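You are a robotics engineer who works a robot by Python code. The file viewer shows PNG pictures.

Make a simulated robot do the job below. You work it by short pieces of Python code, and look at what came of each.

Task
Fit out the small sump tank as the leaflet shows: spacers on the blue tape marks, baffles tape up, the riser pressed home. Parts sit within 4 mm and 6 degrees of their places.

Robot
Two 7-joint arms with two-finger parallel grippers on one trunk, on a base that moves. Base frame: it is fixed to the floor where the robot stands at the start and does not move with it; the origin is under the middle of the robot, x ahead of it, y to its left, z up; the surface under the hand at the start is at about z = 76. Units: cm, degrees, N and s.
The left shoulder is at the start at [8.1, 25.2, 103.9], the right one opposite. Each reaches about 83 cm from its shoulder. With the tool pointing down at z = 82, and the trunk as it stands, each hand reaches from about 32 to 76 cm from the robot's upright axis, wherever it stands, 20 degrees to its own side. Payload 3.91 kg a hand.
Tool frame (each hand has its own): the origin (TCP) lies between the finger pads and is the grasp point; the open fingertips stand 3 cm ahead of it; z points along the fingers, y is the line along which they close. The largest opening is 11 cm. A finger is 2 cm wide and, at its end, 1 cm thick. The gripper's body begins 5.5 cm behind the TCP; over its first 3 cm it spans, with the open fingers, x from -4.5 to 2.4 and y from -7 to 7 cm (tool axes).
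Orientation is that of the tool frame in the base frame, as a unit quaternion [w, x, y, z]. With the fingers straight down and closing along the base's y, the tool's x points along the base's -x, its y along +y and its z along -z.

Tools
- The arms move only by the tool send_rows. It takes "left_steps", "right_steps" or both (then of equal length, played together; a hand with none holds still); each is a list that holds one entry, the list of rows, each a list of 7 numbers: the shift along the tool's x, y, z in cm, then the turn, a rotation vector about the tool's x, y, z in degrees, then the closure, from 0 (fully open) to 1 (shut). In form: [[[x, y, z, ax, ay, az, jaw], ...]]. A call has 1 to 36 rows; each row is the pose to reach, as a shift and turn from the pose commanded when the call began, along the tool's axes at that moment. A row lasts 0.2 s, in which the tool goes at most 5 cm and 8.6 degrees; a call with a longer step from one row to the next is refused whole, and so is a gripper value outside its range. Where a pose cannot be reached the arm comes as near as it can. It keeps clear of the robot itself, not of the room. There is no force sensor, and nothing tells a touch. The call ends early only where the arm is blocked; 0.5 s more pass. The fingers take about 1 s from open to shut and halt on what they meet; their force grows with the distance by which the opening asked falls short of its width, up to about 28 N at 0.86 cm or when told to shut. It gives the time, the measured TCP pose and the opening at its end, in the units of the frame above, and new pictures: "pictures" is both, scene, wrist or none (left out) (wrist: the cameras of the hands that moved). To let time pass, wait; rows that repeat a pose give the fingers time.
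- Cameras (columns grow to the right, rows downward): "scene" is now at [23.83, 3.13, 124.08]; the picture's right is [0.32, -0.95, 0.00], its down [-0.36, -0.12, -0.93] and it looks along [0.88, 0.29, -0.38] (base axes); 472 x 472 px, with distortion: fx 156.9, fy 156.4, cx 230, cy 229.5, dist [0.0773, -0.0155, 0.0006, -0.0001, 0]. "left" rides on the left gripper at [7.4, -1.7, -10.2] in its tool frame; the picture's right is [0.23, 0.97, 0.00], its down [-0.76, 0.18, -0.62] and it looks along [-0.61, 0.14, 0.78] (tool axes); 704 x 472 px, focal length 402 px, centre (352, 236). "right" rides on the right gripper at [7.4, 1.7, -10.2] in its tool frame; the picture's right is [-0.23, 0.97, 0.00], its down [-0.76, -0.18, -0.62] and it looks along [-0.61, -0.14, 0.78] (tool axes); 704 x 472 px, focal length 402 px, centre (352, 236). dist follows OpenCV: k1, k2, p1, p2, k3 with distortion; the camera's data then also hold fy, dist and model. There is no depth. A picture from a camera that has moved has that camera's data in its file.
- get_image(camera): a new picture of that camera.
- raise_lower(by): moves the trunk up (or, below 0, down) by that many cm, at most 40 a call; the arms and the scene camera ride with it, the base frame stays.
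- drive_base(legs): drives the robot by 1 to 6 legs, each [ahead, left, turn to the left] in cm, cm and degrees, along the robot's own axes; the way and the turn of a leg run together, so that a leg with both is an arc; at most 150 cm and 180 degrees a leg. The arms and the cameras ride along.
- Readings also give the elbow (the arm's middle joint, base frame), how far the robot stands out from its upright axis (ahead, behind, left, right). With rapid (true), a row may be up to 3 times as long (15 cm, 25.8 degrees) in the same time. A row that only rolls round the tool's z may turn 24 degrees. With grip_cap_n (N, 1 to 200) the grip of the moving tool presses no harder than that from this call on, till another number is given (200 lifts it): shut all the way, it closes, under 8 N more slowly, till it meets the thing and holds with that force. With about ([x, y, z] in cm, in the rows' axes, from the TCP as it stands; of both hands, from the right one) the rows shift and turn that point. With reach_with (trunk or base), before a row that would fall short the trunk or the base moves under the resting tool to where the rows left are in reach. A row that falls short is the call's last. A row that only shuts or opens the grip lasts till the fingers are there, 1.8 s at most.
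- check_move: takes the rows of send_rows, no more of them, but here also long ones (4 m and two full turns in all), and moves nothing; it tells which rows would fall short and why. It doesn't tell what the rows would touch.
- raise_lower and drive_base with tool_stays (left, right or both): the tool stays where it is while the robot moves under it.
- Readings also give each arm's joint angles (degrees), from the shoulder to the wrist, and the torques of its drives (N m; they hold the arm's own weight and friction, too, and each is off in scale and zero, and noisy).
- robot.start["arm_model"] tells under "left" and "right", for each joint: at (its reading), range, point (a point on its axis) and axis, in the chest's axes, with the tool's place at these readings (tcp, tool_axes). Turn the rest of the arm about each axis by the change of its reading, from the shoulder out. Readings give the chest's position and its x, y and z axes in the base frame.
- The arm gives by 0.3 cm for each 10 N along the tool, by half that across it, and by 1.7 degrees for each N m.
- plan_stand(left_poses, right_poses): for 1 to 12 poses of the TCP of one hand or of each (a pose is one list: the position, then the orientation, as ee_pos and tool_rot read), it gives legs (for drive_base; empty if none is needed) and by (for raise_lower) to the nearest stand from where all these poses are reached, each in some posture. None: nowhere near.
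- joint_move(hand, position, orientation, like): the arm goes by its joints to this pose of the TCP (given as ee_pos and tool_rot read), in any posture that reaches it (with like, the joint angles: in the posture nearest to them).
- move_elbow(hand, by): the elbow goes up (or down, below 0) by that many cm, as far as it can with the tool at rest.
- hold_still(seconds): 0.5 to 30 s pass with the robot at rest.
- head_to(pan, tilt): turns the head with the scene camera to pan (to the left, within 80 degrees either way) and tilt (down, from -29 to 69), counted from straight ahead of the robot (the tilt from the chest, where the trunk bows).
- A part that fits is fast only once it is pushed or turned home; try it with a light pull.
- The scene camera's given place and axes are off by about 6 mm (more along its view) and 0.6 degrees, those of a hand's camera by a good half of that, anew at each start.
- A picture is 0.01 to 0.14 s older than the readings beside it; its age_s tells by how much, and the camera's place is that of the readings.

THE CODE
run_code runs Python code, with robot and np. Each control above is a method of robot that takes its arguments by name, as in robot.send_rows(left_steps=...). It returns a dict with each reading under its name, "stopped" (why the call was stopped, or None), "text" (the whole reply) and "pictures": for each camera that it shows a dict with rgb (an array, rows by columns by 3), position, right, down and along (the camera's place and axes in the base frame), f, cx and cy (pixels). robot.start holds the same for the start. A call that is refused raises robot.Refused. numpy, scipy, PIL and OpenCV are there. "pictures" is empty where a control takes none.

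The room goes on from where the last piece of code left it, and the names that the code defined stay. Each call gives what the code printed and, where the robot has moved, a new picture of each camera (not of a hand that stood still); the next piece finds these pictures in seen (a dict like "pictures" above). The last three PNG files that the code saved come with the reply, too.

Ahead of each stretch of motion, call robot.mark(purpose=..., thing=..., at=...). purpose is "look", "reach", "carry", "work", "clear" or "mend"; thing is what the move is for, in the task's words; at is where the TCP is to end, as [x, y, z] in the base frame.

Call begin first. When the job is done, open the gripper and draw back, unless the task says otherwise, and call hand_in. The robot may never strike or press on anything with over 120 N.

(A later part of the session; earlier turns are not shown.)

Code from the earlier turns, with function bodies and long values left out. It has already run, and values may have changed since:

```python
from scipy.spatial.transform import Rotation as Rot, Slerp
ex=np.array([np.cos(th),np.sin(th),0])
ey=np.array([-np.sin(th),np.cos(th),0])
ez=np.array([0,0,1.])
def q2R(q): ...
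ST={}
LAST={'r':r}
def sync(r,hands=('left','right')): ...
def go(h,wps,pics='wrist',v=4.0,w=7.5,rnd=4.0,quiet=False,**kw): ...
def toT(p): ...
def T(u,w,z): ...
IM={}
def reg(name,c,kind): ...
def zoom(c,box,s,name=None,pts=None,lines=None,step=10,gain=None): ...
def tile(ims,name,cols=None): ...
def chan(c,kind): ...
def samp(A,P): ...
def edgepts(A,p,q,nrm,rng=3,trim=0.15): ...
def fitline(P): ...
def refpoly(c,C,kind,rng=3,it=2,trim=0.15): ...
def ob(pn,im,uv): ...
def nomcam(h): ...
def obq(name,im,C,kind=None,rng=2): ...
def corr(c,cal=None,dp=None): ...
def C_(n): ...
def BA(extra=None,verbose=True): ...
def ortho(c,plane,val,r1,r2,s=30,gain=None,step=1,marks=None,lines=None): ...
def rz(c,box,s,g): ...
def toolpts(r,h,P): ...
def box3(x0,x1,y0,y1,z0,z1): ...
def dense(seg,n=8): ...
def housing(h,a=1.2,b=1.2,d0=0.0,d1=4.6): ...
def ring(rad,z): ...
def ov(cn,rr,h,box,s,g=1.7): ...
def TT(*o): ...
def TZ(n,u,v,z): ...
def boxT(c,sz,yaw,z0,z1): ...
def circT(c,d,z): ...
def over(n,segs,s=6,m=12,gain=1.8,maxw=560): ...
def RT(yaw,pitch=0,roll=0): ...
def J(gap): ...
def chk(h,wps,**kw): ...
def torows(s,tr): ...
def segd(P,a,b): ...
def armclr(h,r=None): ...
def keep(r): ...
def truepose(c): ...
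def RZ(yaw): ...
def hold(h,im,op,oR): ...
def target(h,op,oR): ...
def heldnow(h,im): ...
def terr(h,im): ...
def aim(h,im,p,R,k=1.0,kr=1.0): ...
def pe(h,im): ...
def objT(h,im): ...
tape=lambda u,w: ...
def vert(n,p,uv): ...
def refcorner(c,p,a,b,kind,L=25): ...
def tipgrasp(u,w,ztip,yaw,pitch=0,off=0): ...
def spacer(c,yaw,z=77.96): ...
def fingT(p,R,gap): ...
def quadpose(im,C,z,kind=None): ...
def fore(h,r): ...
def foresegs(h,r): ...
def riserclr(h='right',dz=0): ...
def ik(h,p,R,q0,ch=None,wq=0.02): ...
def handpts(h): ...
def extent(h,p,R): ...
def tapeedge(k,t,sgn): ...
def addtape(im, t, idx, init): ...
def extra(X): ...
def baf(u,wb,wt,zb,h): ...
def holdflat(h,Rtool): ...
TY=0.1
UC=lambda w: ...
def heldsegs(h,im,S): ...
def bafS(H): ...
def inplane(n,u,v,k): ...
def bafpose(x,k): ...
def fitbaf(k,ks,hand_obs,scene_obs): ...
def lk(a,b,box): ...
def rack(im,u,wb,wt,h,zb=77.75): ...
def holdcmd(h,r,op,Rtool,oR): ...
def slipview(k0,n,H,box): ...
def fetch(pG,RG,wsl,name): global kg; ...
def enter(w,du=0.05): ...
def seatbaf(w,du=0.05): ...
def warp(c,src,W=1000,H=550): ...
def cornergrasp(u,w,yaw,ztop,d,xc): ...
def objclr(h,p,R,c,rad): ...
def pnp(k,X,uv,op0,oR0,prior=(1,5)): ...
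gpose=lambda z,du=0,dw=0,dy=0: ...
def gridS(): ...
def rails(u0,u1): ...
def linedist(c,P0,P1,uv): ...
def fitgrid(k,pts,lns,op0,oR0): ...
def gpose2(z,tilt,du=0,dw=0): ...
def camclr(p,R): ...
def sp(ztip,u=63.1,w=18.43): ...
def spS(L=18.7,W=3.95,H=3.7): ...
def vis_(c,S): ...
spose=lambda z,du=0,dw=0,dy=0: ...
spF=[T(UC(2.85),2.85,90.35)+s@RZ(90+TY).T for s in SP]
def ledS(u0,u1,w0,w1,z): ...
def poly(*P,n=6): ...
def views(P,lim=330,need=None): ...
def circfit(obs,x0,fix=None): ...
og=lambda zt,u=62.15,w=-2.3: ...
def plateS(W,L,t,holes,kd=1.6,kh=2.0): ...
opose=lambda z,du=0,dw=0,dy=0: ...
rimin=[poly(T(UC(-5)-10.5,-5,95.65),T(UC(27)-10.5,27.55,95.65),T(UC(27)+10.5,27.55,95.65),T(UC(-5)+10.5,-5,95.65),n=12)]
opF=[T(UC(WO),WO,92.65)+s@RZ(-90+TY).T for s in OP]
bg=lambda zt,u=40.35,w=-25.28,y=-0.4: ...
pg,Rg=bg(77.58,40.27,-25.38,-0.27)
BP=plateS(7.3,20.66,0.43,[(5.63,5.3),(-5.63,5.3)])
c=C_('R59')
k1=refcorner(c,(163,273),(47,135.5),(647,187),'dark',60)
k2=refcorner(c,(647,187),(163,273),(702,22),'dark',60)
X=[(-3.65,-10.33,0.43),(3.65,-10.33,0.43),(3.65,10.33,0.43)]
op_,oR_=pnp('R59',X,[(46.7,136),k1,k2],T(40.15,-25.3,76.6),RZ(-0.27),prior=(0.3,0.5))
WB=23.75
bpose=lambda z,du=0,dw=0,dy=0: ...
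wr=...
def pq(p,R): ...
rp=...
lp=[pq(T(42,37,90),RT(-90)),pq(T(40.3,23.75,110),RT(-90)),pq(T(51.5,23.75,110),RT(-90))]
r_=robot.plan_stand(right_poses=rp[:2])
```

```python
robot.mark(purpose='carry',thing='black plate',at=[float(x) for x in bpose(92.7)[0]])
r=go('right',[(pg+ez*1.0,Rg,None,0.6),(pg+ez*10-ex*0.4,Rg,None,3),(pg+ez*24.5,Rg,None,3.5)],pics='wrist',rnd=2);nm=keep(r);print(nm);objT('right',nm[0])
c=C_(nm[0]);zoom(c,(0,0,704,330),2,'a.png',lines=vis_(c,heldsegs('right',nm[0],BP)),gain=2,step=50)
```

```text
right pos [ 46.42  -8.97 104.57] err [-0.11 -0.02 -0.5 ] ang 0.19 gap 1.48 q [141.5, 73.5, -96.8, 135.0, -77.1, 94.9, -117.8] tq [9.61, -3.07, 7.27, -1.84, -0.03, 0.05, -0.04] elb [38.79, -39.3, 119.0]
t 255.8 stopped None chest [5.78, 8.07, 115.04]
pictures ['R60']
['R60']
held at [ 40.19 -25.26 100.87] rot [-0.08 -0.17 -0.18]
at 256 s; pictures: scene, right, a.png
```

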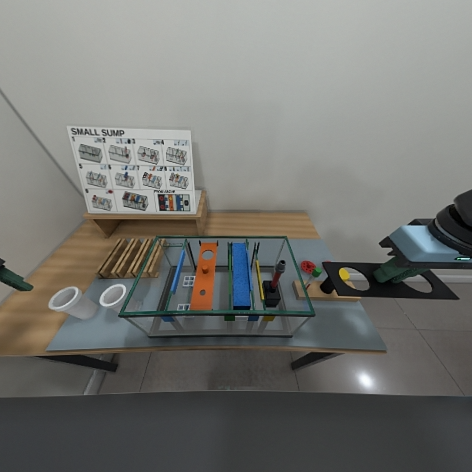

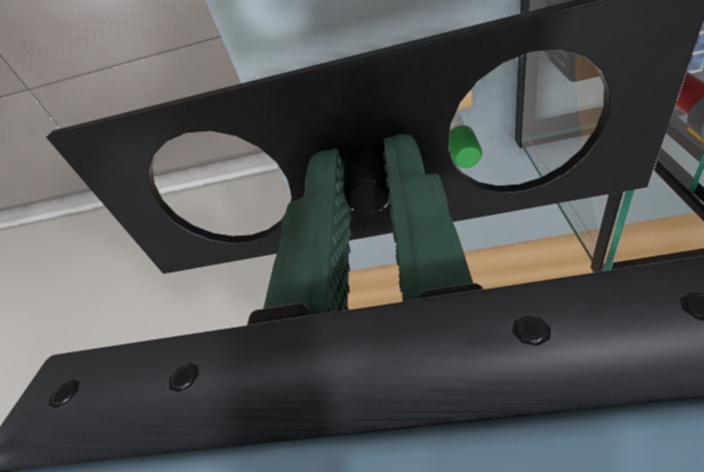

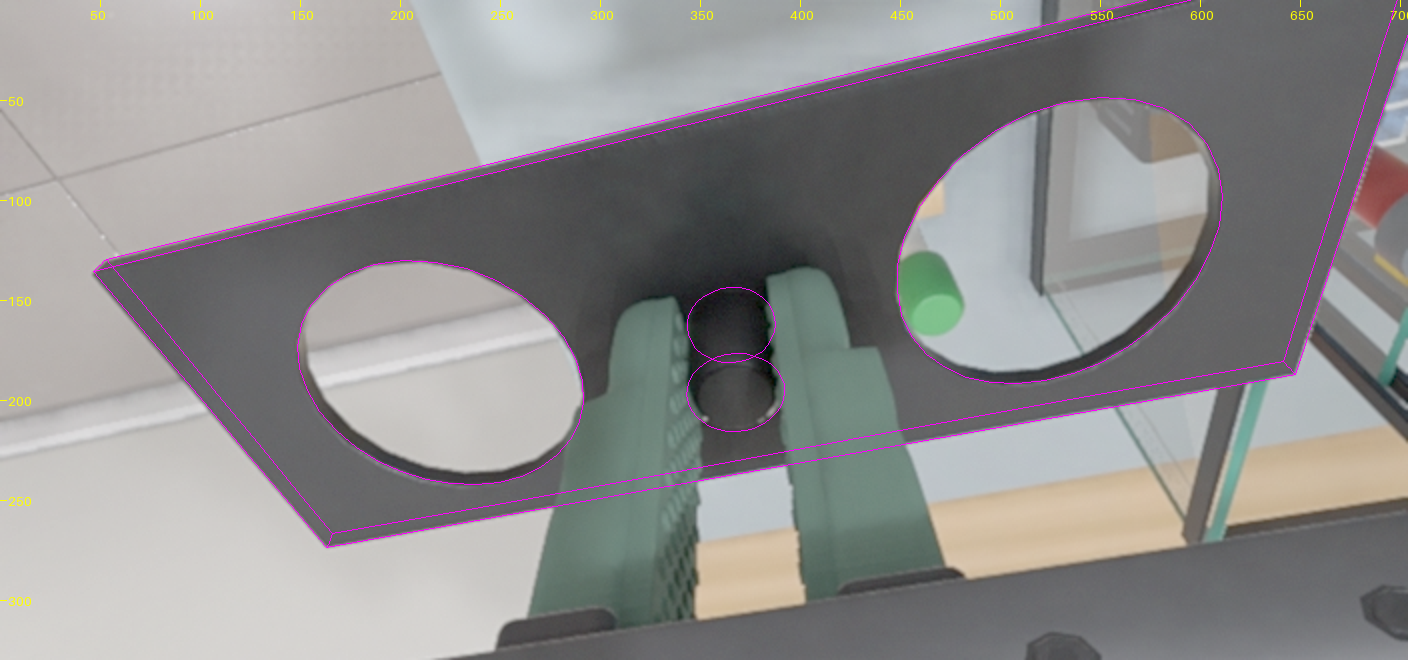

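```python
r0=LAST['r']
r=robot.drive_base(legs=[[1,15,0]]);LAST['r']=r;nm=keep(r);print(nm,r['stopped'],r['robot x, y, heading'],r['chest position'])
for h in ST:
    print(h,'moved',toT(np.array(r[h+'_ee_pos']))-toT(np.array(r0[h+'_ee_pos'])),'rot',np.degrees(Rot.from_matrix(q2R(r[h+'_tool_rot'])@q2R(r0[h+'_tool_rot']).T).as_rotvec()),'err before',np.array(r0[h+'_ee_pos'])-ST[h]['p'])
c=C_(nm[0]);zoom(c,(140,220,460,380),4,'a.png',lines=vis_(c,opF+rimin+spF),gain=1.3,step=20)
```

```text
pictures ['S60']
['S60'] stopped in leg 1: the robot was blocked (the scanner: something stands in an arm's way); the commanded pose is now the measured one [-1.56, 16.55, 21.6] [2.47, 18.65, 114.95]
left moved [ 0.75 11.04  0.01] rot [0. 0. 0.] err before [ 0.01 -0.07  0.11]
right moved [ 0.82 11.08  0.28] rot [ 0.13 -0.09  0.  ] err before [-0.11 -0.02 -0.5 ]
at 261 s; pictures: scene, right, left, a.png
```

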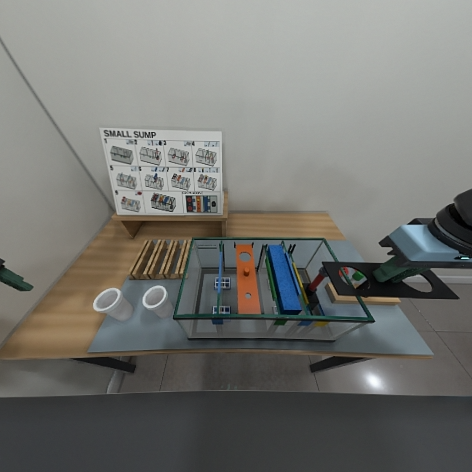

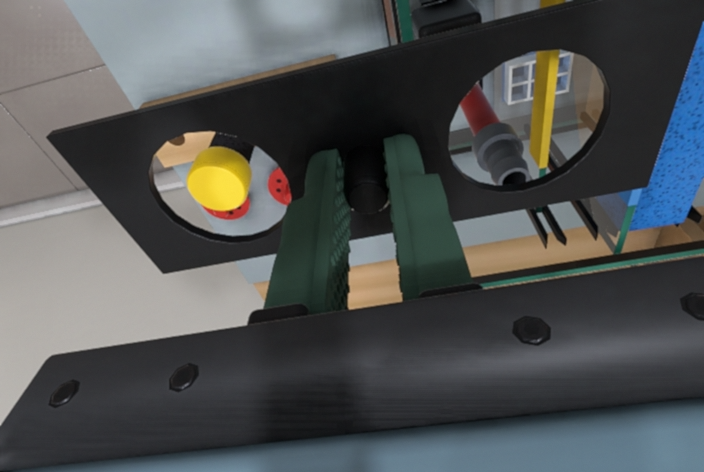

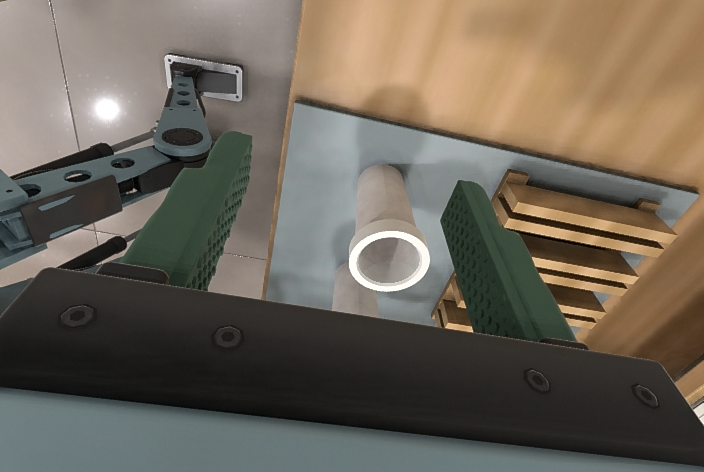

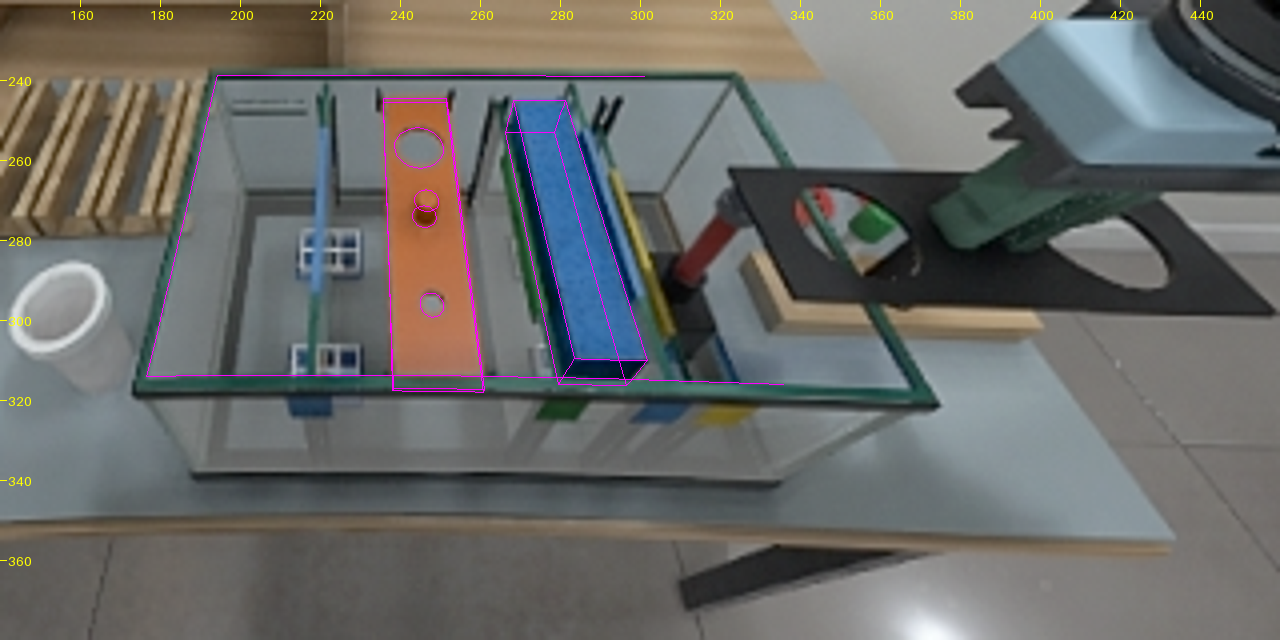

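```python
print(r['text'])
sync(r)
print('bench left edge',[TZ('S60',*uv,76.2).round(1) for uv in((112,213),(60,283),(5,349))])
zoom(C_('S60'),(0,150,160,400),3.5,'a.png',step=20)
armclr('left');armclr('right')
wr=[bpose(100.5)+(None,3.8),bpose(96.35)+(None,1.5)]
chk('right',wr+[bpose(92.7)+(None,)])
chk('right',[(T(50,5,106),RT(-90),None),(T(40.3,23.75,104),RT(-90),None),(T(40.3,23.75,98),RT(-90),None)])
chk('right',[(T(50,5,106),RT(-150),None),(T(40.3,23.75,104),RT(-180),None),(T(40.3,23.75,98),RT(-180),None)])
```

```text
time: 261.4
left_ee_pos: [12.02, 69.05, 100.12]
left_tool_rot: [-0.002, 0.563, 0.826, 0.0]
left_finger_gap: 7.48
left_joint angles: [140.1, 96.0, -102.0, 131.1, 95.9, -100.5, -54.4]
left_joint torques: [5.25, -3.49, 6.13, 0.07, -0.09, 0.01, -0.15]
left_elbow: [-17.95, 73.48, 113.35]
right_ee_pos: [43.12, 1.64, 104.85]
right_tool_rot: [0.043, -0.185, 0.982, 0.008]
right_finger_gap: 1.48
right_joint angles: [141.5, 73.4, -96.7, 134.9, -77.1, 94.9, -117.8]
right_joint torques: [9.58, -2.8, 6.96, -1.49, -0.12, -0.02, -0.06]
right_elbow: [35.52, -28.77, 119.18]
trunk travel left (down, up): [-40.4, 11.1]
robot x, y, heading: [-1.56, 16.55, 21.6]
stands out: [40.0, 28.9, 65.4, 62.9]
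chest position: [2.47, 18.65, 114.95]
chest axes: [[0.8316, 0.3322, -0.445], [-0.3709, 0.9287, 0.0], [0.4133, 0.1651, 0.8955]]
head pan, tilt: [0.0, 45.1]
stopped in leg 1: the robot was blocked (the scanner: something stands in an arm's way); the commanded pose is now the measured one
bench left edge [array([92.8, 80.6, 76.2]), array([52.8, 77. , 76.2]), array([34.1, 77. , 76.2])]
 arm: elbow [ 10.  75. 113.] wrist [ 37.  60. 119.] forearm axis to rim 39.5 TCP [ 36.49  59.84 100.12]
 arm: elbow [ 23. -40. 119.] wrist [ 39. -14. 124.] forearm axis to rim 28.0 TCP [ 40.72 -14.28 104.85]
right 16 every row is in reach
right 20 every row is in reach
right 28 every row is in reach
at 261 s; pictures: scene, a.png
```

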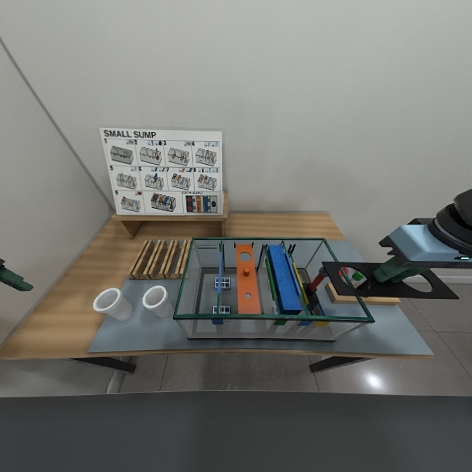

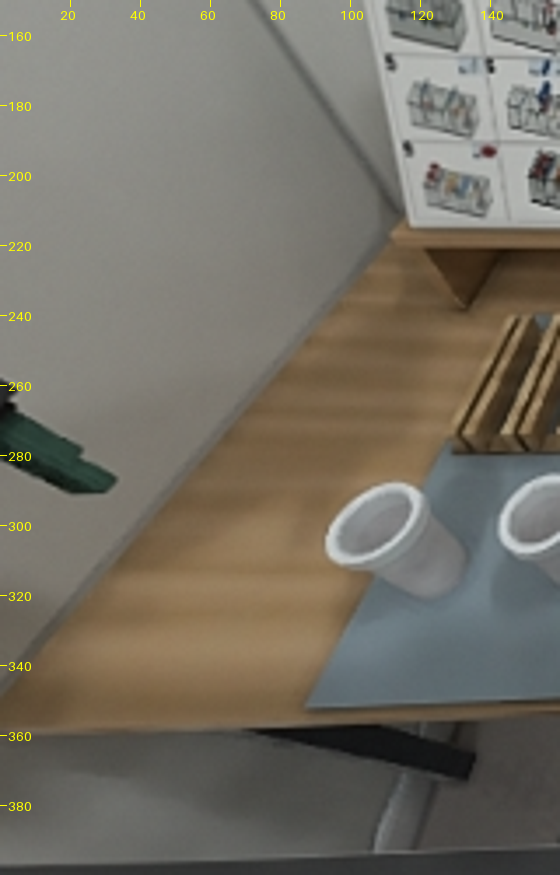

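```python
print([ (n,toT(C_(n)['position']).round(0).tolist()) for n in IM if n.startswith('S')][:12])
tile([zoom(C_(n),(0,30,160,260),3,step=20,gain=0.8) for n in ('S60','S54','S0')],'a.png')
```

```text
[('S0', [23.0, -6.0, 124.0]), ('S1', [23.0, -5.0, 123.0]), ('S5', [20.0, -5.0, 119.0]), ('S6', [17.0, -4.0, 130.0]), ('S7', [29.0, 5.0, 131.0]), ('S10', [29.0, 5.0, 132.0]), ('S11', [29.0, 5.0, 132.0]), ('S12', [29.0, 5.0, 131.0]), ('S13', [29.0, 5.0, 131.0]), ('S14', [29.0, 5.0, 132.0]), ('S15', [29.0, 5.0, 131.0]), ('S16', [29.0, 5.0, 131.0])]
at 261 s; pictures: a.png
```

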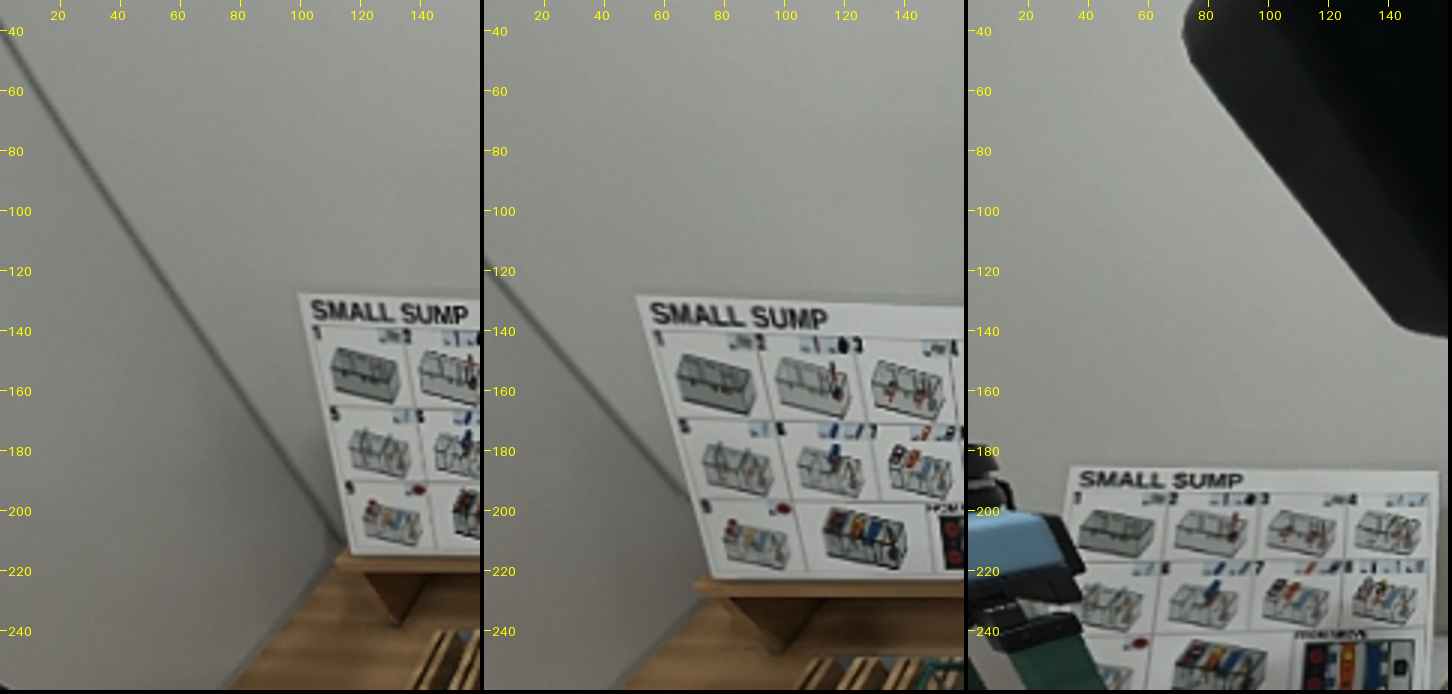

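```python
def bearing(n,uvs):
    c=C_(n);o=toT(c['position'])[:2];D=[]
    for uv in uvs:
        q=TZ(n,*uv,60.0)[:2]-o;D.append(q/np.linalg.norm(q))
    print(np.round(D,4));d=np.mean(D,0);return o,d
o1,d1=bearing('S60',[(60,132.5),(80,163),(100,193)]);o2,d2=bearing('S54',[(20,140.5),(40,163.5),(60,186)])
t=np.linalg.solve(np.c_[d1,-d2],o2-o1);print('corner',o1+t[0]*d1)
```

```text
[[0.74 0.67]
 [0.74 0.67]
 [0.74 0.68]]
[[0.66 0.75]
 [0.66 0.75]
 [0.66 0.75]]
corner [99.06 85.08]
at 261 s; pictures: none, as the robot has not moved
```

```python
robot.mark(purpose='carry',thing='black plate',at=[float(x) for x in bpose(92.7)[0]])
r=go('right',wr,pics='both',rnd=2.0,w=7);nm=keep(r);print(nm);armclr('right');armclr('left');objT('right',nm[1]);print(r['stands out'])
rimin=[poly(T(UC(5)-10.5,5,95.65),T(UC(27)-10.5,27.55,95.65),T(UC(27)+10.5,27.55,95.65),T(UC(5)+10.5,5,95.65),n=12)]
c=C_(nm[1]);zoom(c,(0,0,704,330),2,'a.png',lines=vis_(c,heldsegs('right',nm[1],BP))+[(x,(0,255,255)) for x in vis_(c,rimin)],gain=1.6,step=50)
c=C_(nm[0]);zoom(c,(165,230,245,330),9,'b.png',lines=vis_(c,heldsegs('right',nm[1],BP))+[(x,(0,255,255)) for x in vis_(c,rimin)],gain=1.3,step=10)
```

```text
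right pos [ 33.89  39.2  100.04] err [ 0.    0.09 -0.06] ang 0.48 gap 1.48 q [137.5, -2.1, -103.6, 90.8, -68.5, 80.7, -2.0] tq [16.22, 4.25, 7.63, -1.75, -0.12, 0.02, -0.1] elb [41.02, 10.99, 125.14]
t 265.3 stopped None chest [2.38, 18.57, 114.9]
pictures ['S61', 'R61']
['S61', 'R61']
 arm: elbow [ 42.  -5. 125.] wrist [ 46.  25. 119.] forearm axis to rim 23.5 TCP [ 45.9   24.05 100.04]
 arm: elbow [ 10.  75. 113.] wrist [ 37.  60. 119.] forearm axis to rim 39.4 TCP [ 36.49  59.83 100.12]
held at [45.85 23.78 96.25] rot [ -0.2    0.32 -89.93]
[47.0, 29.0, 65.4, 30.9]
at 265 s; pictures: scene, right, a.png, b.png
```

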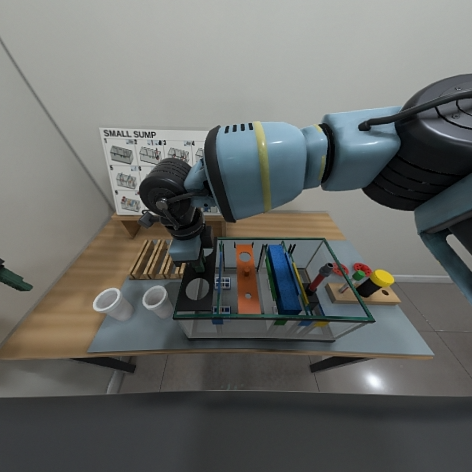

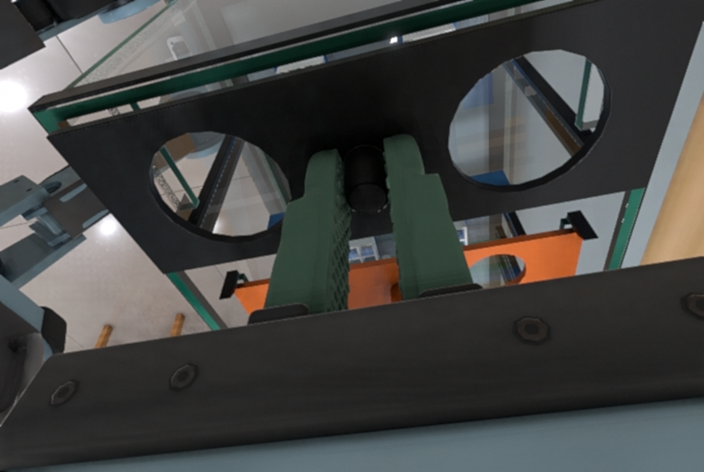

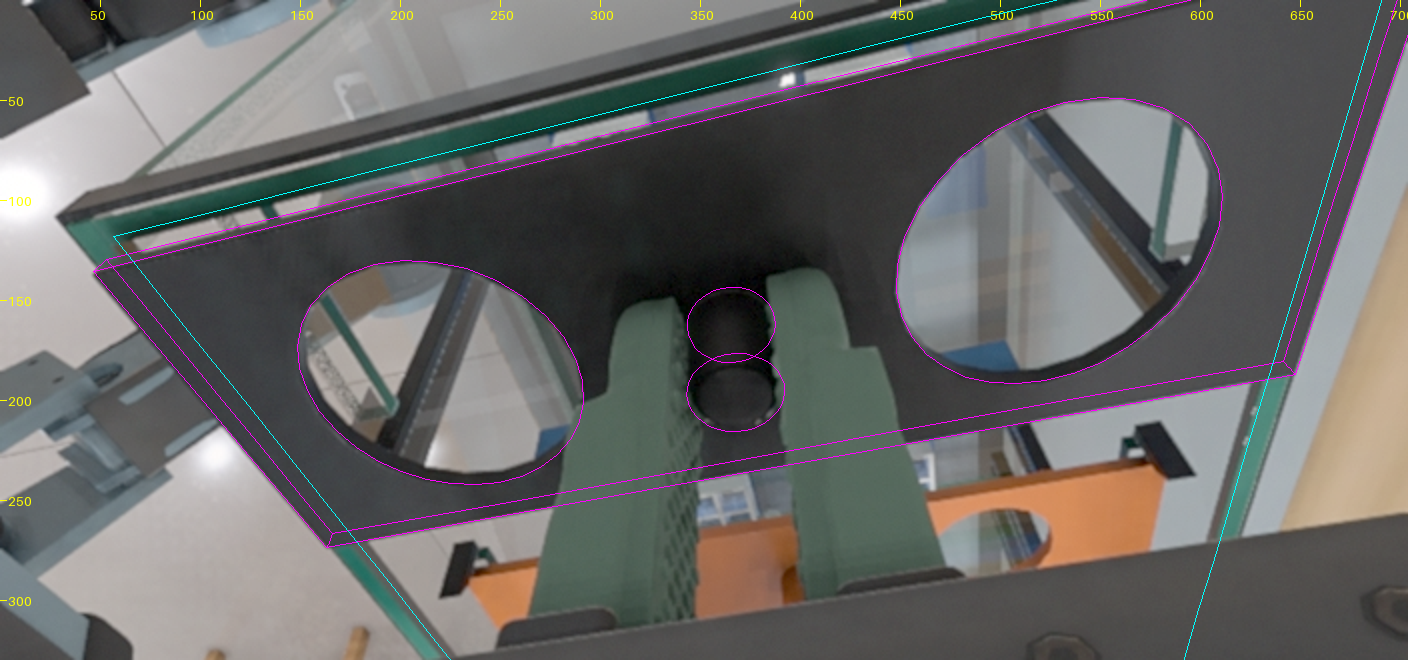

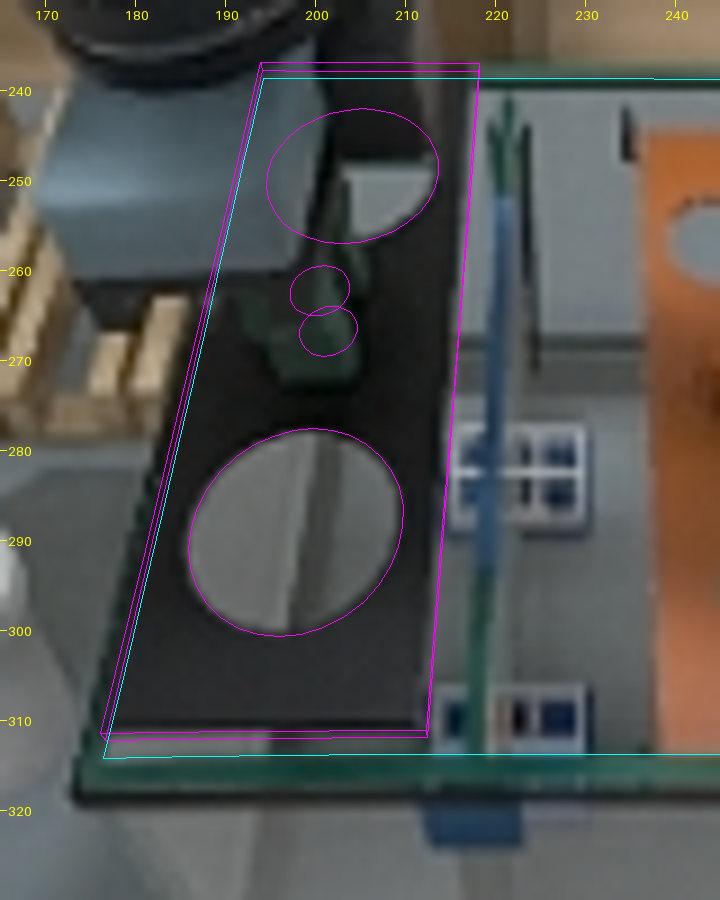

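```python
c=C_('R61')
tile([zoom(c,(20,85,130,150),6.5,gain=1.8,step=10),zoom(c,(430,0,560,45),5.5,gain=1.8,step=10),zoom(c,(150,255,240,335),6,gain=1.6,step=10),zoom(c,(590,175,660,280),5,gain=1.6,step=10)],'a.png',cols=2)
tile([zoom(c,(145,120,260,245),5.5,gain=1.8,step=10),zoom(c,(490,45,615,170),5.5,gain=1.8,step=10)],'b.png',cols=2)
```

```text
at 265 s; pictures: a.png, b.png
```

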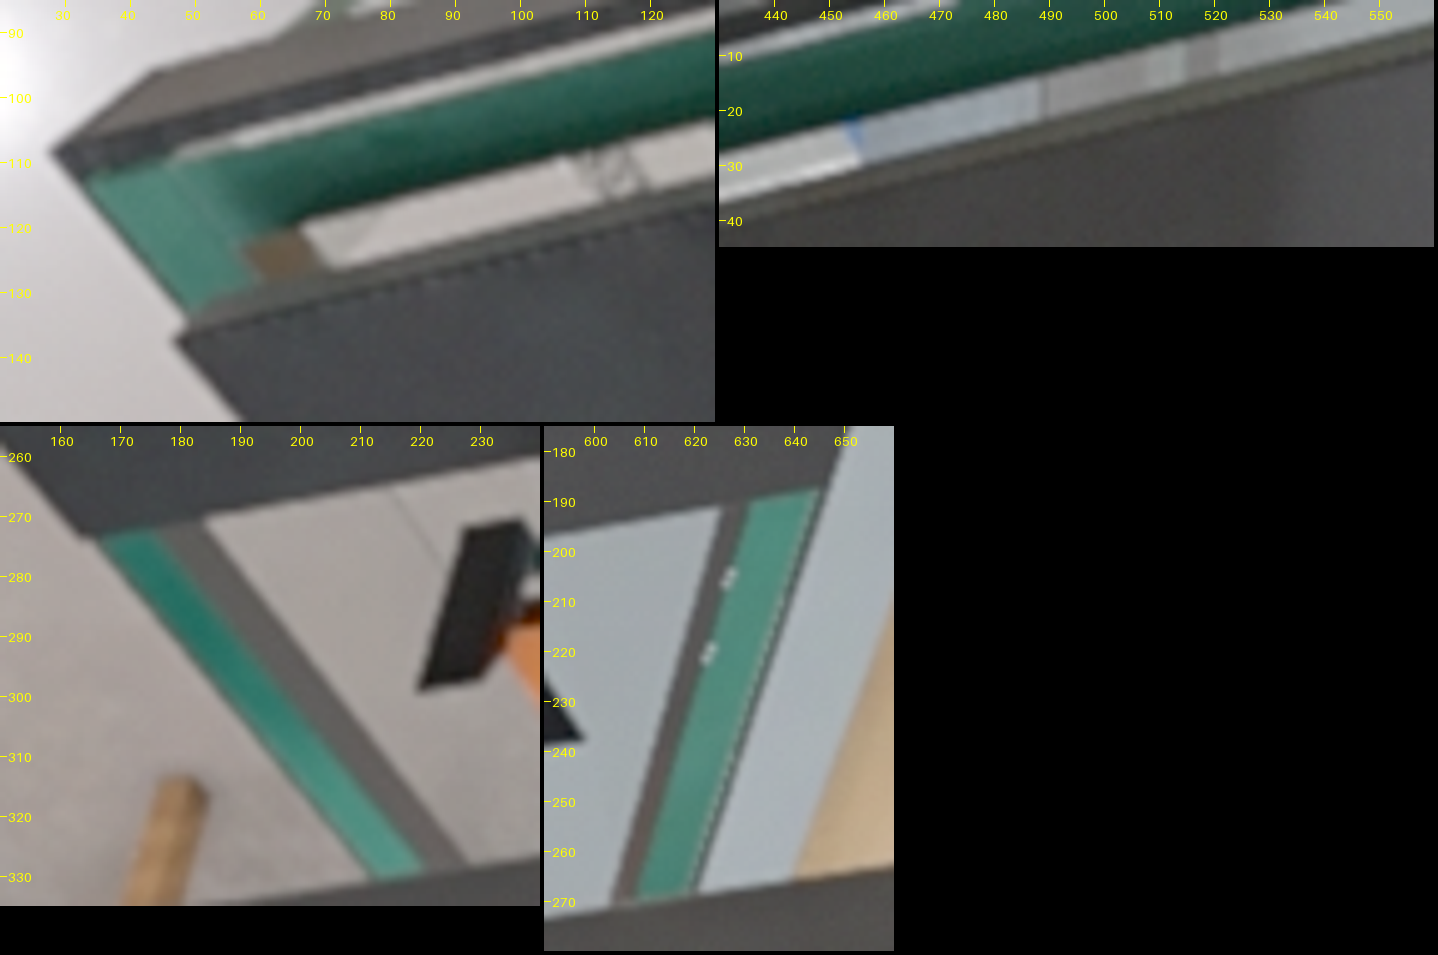

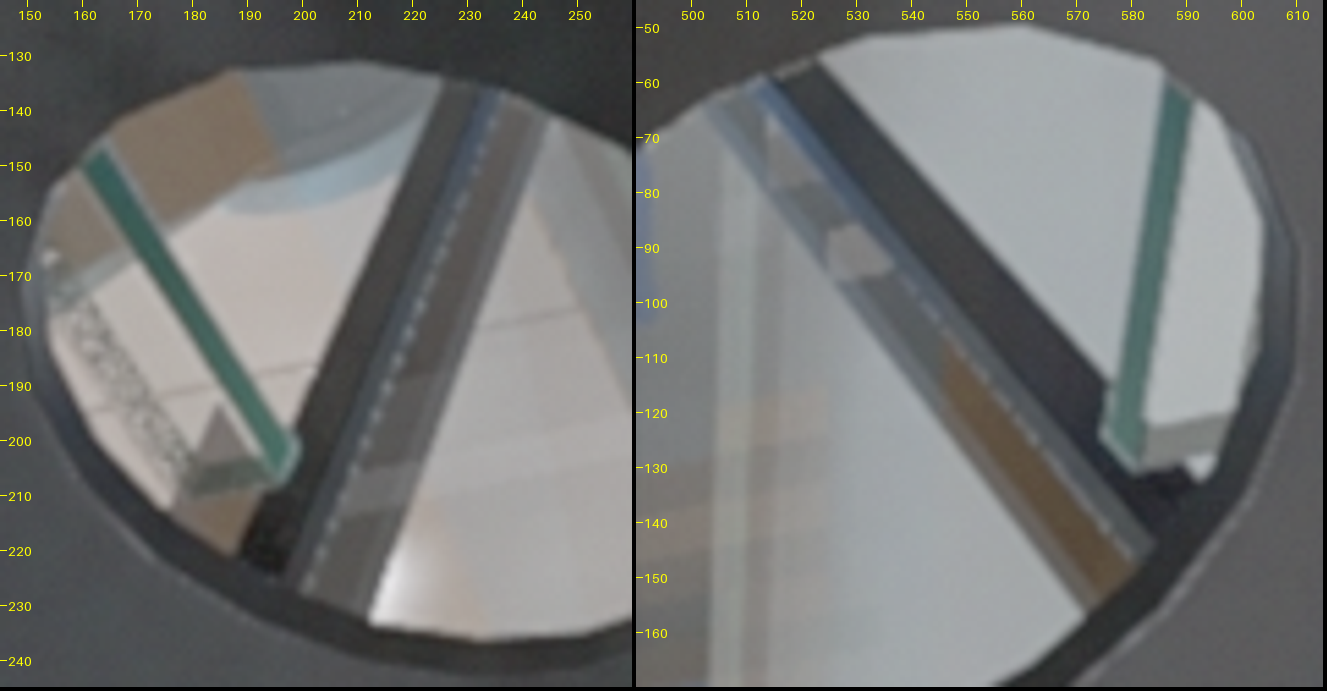

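```python
for z in (95.65,95.75):
    print(z,'left',[TZ('R61',*uv,z).round(2) for uv in((56,121.7),(130,103),(430,27.5),(530,2.5))],'\n near',[TZ('R61',*uv,z).round(2) for uv in((175.5,272),(221,329))],'far',[TZ('R61',*uv,z).round(2) for uv in((631.3,190),(608.7,269.8))])
print('ledge ends',[TZ('R61',*uv,92.75).round(2) for uv in((195.5,208.5),(580.5,131))])
op_,oR_=heldnow('right','R61');print([toT(op_+oR_@np.array([x,y,0])).round(2) for x in(-3.65,3.65) for y in(-10.33,10.33)])
# rails: vertical edge at the wall
def TU(n,uv,u):
    a,b=TZ(n,*uv,80.),TZ(n,*uv,90.);t=(u-a[0])/(b[0]-a[0]);return a+t*(b-a)
print('near rail wall edge',[TU('R61',uv,35.35).round(2) for uv in((225.5,133.5),(188,221))],'far',[TU('R61',uv,56.35).round(2) for uv in((523.5,55.5),(575,114))])
print('scene: far rail top',[TZ('S60',x,243,93.55).round(2) for x in (218.8,220)]);zoom(C_('S60'),(190,235,235,260),20,'a.png',gain=1.4,step=5)
```

```text
95.65 left [array([35.24, 27.45, 95.65]), array([38.25, 27.45, 95.65]), array([48.7 , 27.46, 95.65]), array([51.68, 27.46, 95.65])] 
 near [array([35.2 , 19.12, 95.65]), array([35.19, 14.01, 95.65])] far [array([56.27, 19.24, 95.65]), array([56.32, 14.13, 95.65])]
95.75 left [array([35.33, 27.48, 95.75]), array([38.31, 27.48, 95.75]), array([48.69, 27.49, 95.75]), array([51.65, 27.49, 95.75])] 
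 near [array([35.29, 19.21, 95.75]), array([35.28, 14.14, 95.75])] far [array([56.2 , 19.33, 95.75]), array([56.25, 14.26, 95.75])]
ledge ends [array([36.23, 20.64, 92.75]), array([55.22, 20.66, 92.75])]
[array([35.52, 27.42, 96.31]), array([56.18, 27.44, 96.24]), array([35.52, 20.12, 96.27]), array([56.18, 20.14, 96.2 ])]
near rail wall edge [array([35.35, 20.  , 83.33]), array([35.35, 19.88, 92.66])] far [array([56.35, 19.72, 81.21]), array([56.35, 19.65, 89.61])]
scene: far rail top [array([56.48, 20.16, 93.55]), array([56.48, 19.77, 93.55])]
at 265 s; pictures: a.png
```

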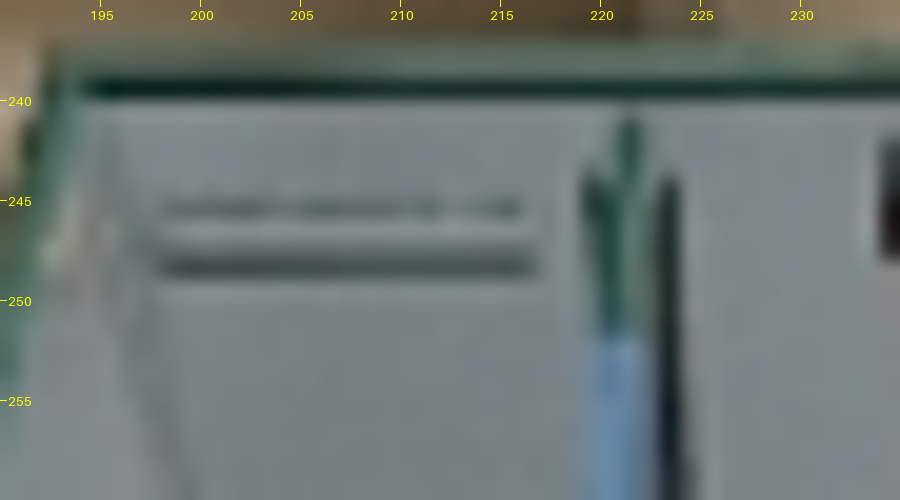

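```python
r=go('right',[bpose(96.2,-0.1,-0.16)+(None,0.3),bpose(94.9,-0.1,-0.16)+(None,0.4)],pics='both',rnd=0.05);nm=keep(r);print(nm);objT('right',nm[1])
c=C_(nm[1]);zoom(c,(0,0,704,330),2,'a.png',lines=vis_(c,heldsegs('right',nm[1],BP))+[(x,(0,255,255)) for x in vis_(c,rimin)],gain=1.6,step=50)
c=C_(nm[0]);zoom(c,(165,230,245,330),9,'b.png',gain=1.5,step=10)
```

```text
right pos [33.77 38.94 98.61] err [-0.09  0.01 -0.04] ang 0.48 gap 1.48 q [136.3, -2.0, -104.7, 91.7, -69.9, 79.3, -1.2] tq [16.61, 3.64, 7.87, -2.23, -0.11, 0.1, -0.09] elb [41.09, 11.65, 124.51]
t 266.9 stopped None chest [2.38, 18.58, 114.9]
pictures ['S62', 'R62']
['S62', 'R62']
held at [45.85 23.74 94.84] rot [ -0.21   0.43 -89.92]
at 267 s; pictures: scene, right, a.png, b.png
```

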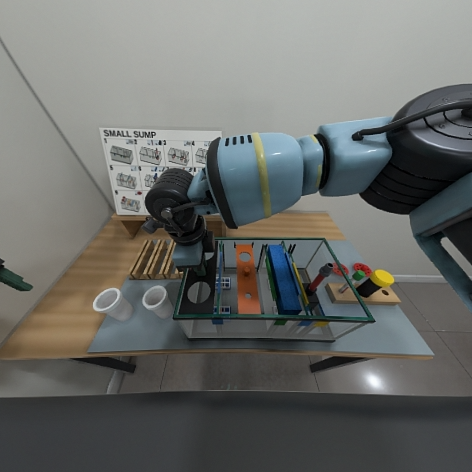

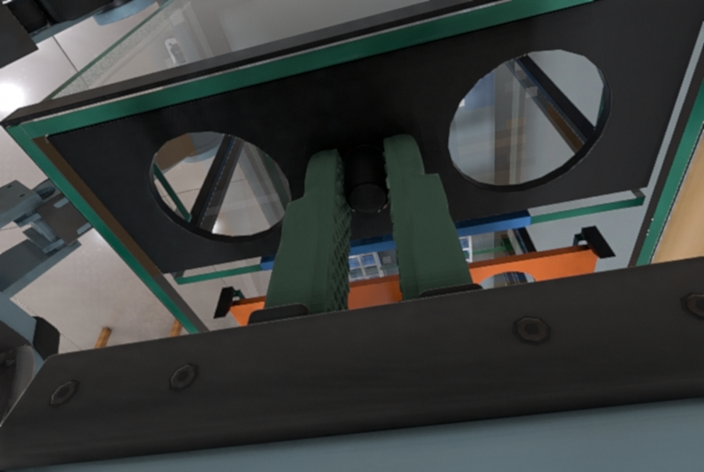

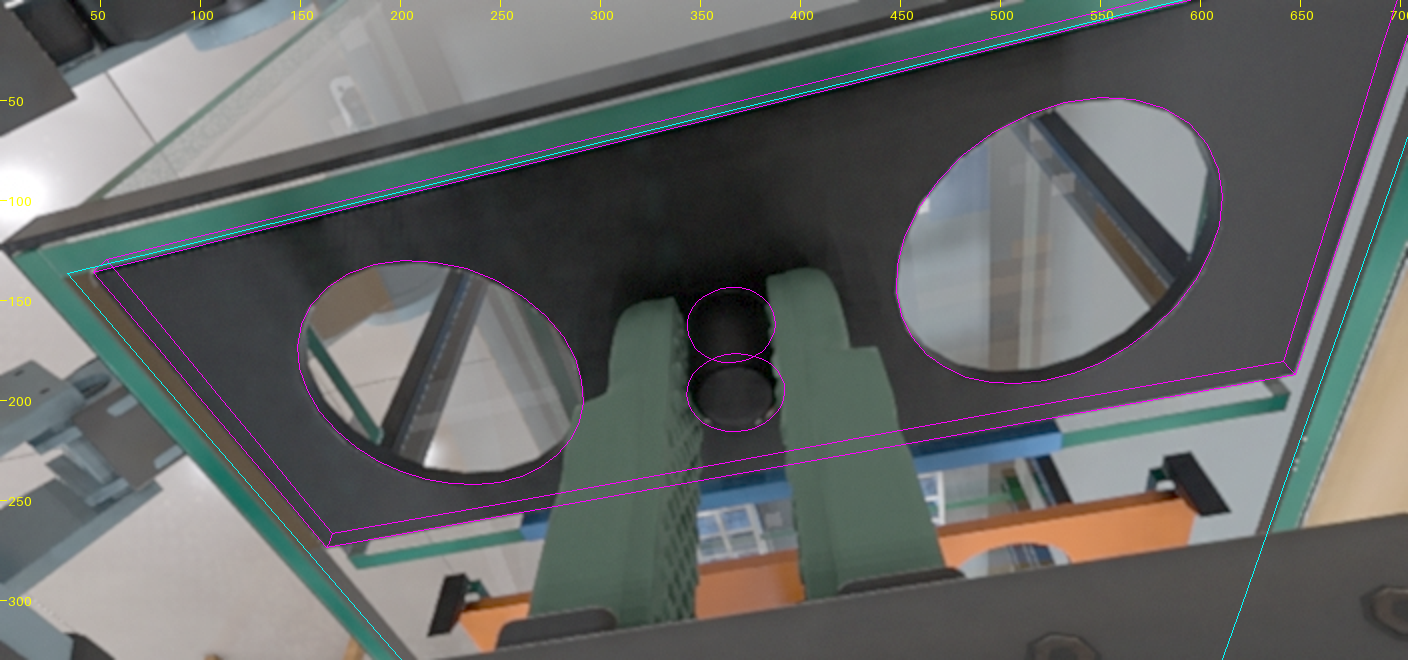

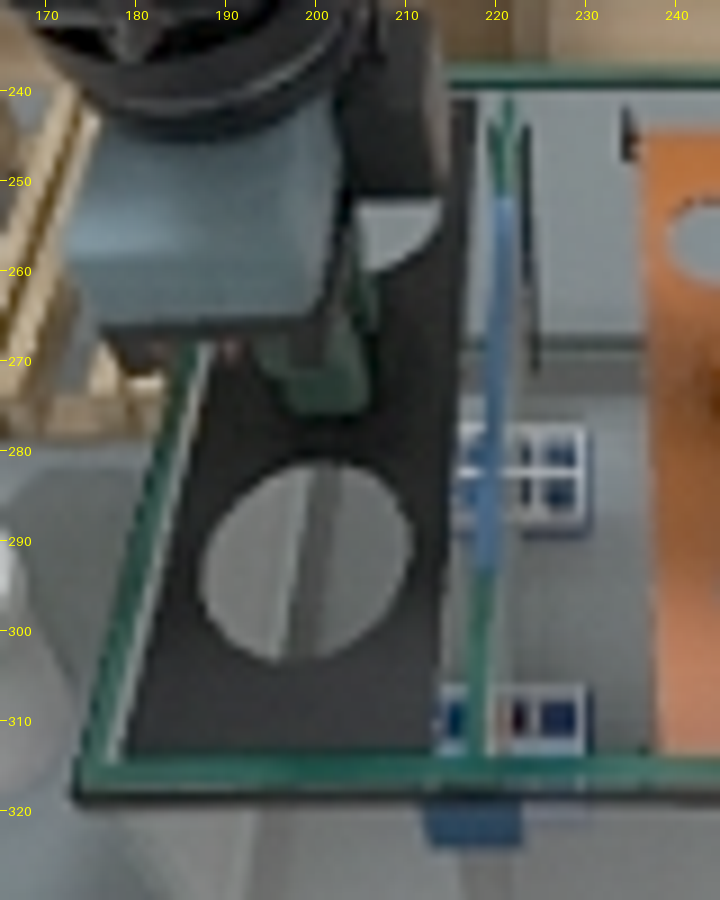

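```python
print('blue face',[TZ('R62',*uv,95.0).round(2) for uv in((177,278),(642,196.3))],'left wall',[TZ('R62',*uv,95.65).round(2) for uv in((100,123),(400,49))])
r=go('right',[bpose(93.0,-0.1,-0.13)+(None,0.4)],pics='both');nm=keep(r);print(nm);objT('right',nm[1])
c=C_(nm[1]);zoom(c,(0,0,704,330),2,'a.png',lines=vis_(c,heldsegs('right',nm[1],BP)),gain=1.6,step=50)
```

```text
blue face [array([35.73, 19.39, 95.  ]), array([56.23, 19.47, 95.  ])] left wall [array([37.82, 27.48, 95.65]), array([47.64, 27.49, 95.65])]
right pos [33.75 38.91 96.73] err [-0.09 -0.04 -0.02] ang 0.48 gap 1.48 q [134.7, -2.5, -106.0, 92.0, -71.5, 77.8, -0.6] tq [16.45, 3.72, 7.84, -1.85, -0.11, 0.01, -0.02] elb [41.23, 11.59, 123.37]
t 268.6 stopped None chest [2.38, 18.58, 114.9]
pictures ['S63', 'R63']
['S63', 'R63']
held at [45.78 23.78 92.84] rot [ -0.1    0.41 -90.  ]
at 269 s; pictures: scene, right, a.png
```

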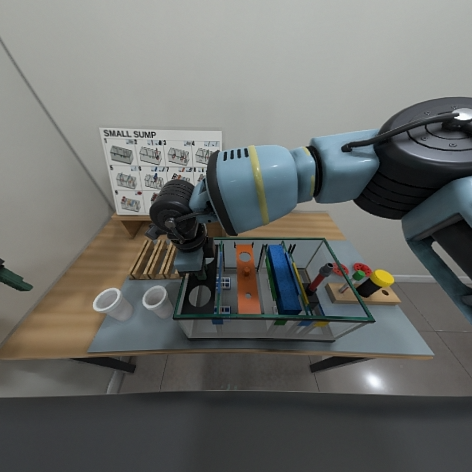

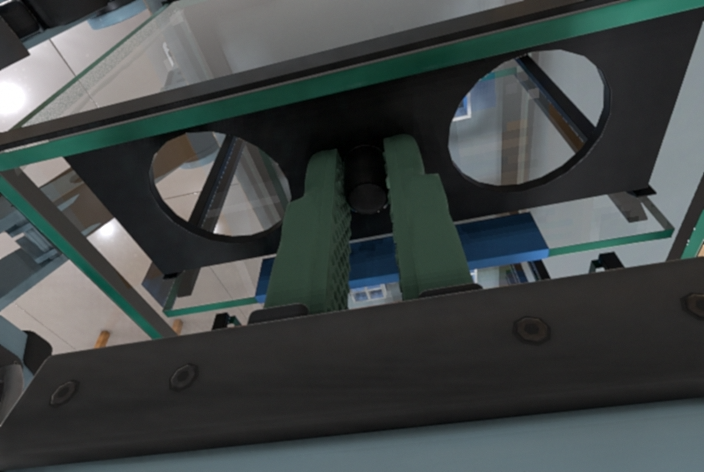

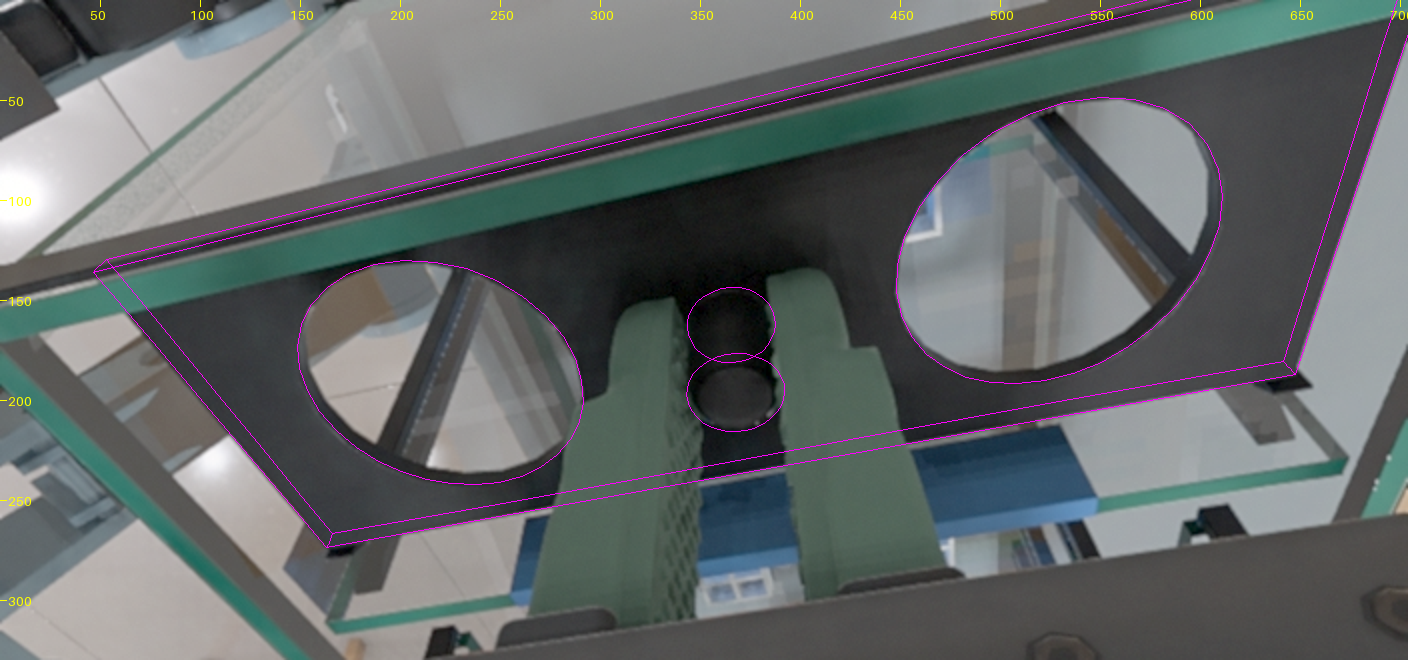

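```python
p,R=bpose(92.74,-0.08,-0.13)
r=go('right',[(p,R,None,0.3)],pics=None)
robot.mark(purpose='clear',thing='black plate',at=[float(x) for x in p+ez*7])
r=go('right',[(p,R,J(3.0))],pics='both');nm=keep(r);print(nm);objT('right',nm[1])
c=C_(nm[1]);zoom(c,(0,0,704,330),2,'a.png',lines=vis_(c,heldsegs('right',nm[1],BP)),gain=1.6,step=50)
vv=views(np.array([T(47.95,-26.4,89),T(47.85,-19.7,90.5),T(47.9,-23,80)]),lim=300)
```

```text
right pos [33.82 39.08 96.48] err [-0.04  0.12 -0.01] ang 0.31 gap 1.48 q [134.5, -2.6, -106.2, 91.9, -71.8, 77.7, -0.6] tq [16.29, 3.71, 7.85, -1.9, 0.1, 0.07, -0.09] elb [41.43, 11.85, 123.39]
t 269.1 stopped None chest [2.38, 18.58, 114.9]
right pos [33.81 39.09 96.43] err [-0.05  0.13 -0.06] ang 0.19 gap 3.01 q [134.4, -2.6, -106.3, 91.9, -71.8, 77.6, -0.6] tq [15.4, 4.05, 7.23, -1.68, -0.06, 0.02, -0.12] elb [41.43, 11.85, 123.39]
t 269.6 stopped None chest [2.37, 18.57, 114.9]
pictures ['S64', 'R64']
['S64', 'R64']
held at [45.92 23.67 92.68] rot [  0.02   0.35 -89.85]
R0 [ 29.  -5. 125.] d 46 [318. 199.]
R3 [ 33. -24. 120.] d 36 [420. 120.]
R4 [ 33. -24. 130.] d 45 [407.  78.]
R17 [ 47.  -1. 113.] d 34 [425. 246.]
L21 [ 58.   1. 117.] d 41 [588. 102.]
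L22 [ 58.   1. 117.] d 41 [588. 102.]
L23 [ 58.   1. 117.] d 41 [588. 102.]
L24 [ 59.   2. 116.] d 40 [604.  66.]
L31 [ 53.   9. 120.] d 46 [647. 157.]
L36 [ 53.   3. 121.] d 44 [596. 130.]
R38 [ 49.  13. 106.] d 41 [400. 217.]
R39 [ 49.  14. 104.] d 40 [404. 234.]
R40 [ 49.  13. 102.] d 40 [404. 246.]
R41 [ 49.  15. 100.] d 40 [391. 177.]
R42 [49. 15. 99.] d 40 [392. 171.]
R43 [49. 15. 96.] d 39 [399. 214.]
R44 [49. 15. 96.] d 39 [399. 219.]
R45 [ 49.  16. 101.] d 41 [393. 174.]
R46 [ 71.  -7. 111.] d 37 [619. 179.]
R47 [ 71.  -7. 111.] d 37 [619. 179.]
R48 [ 71.  -7. 111.] d 37 [617. 179.]
R60 [ 32. -24. 114.] d 31 [411. 135.]
at 270 s; pictures: scene, right, a.png
```

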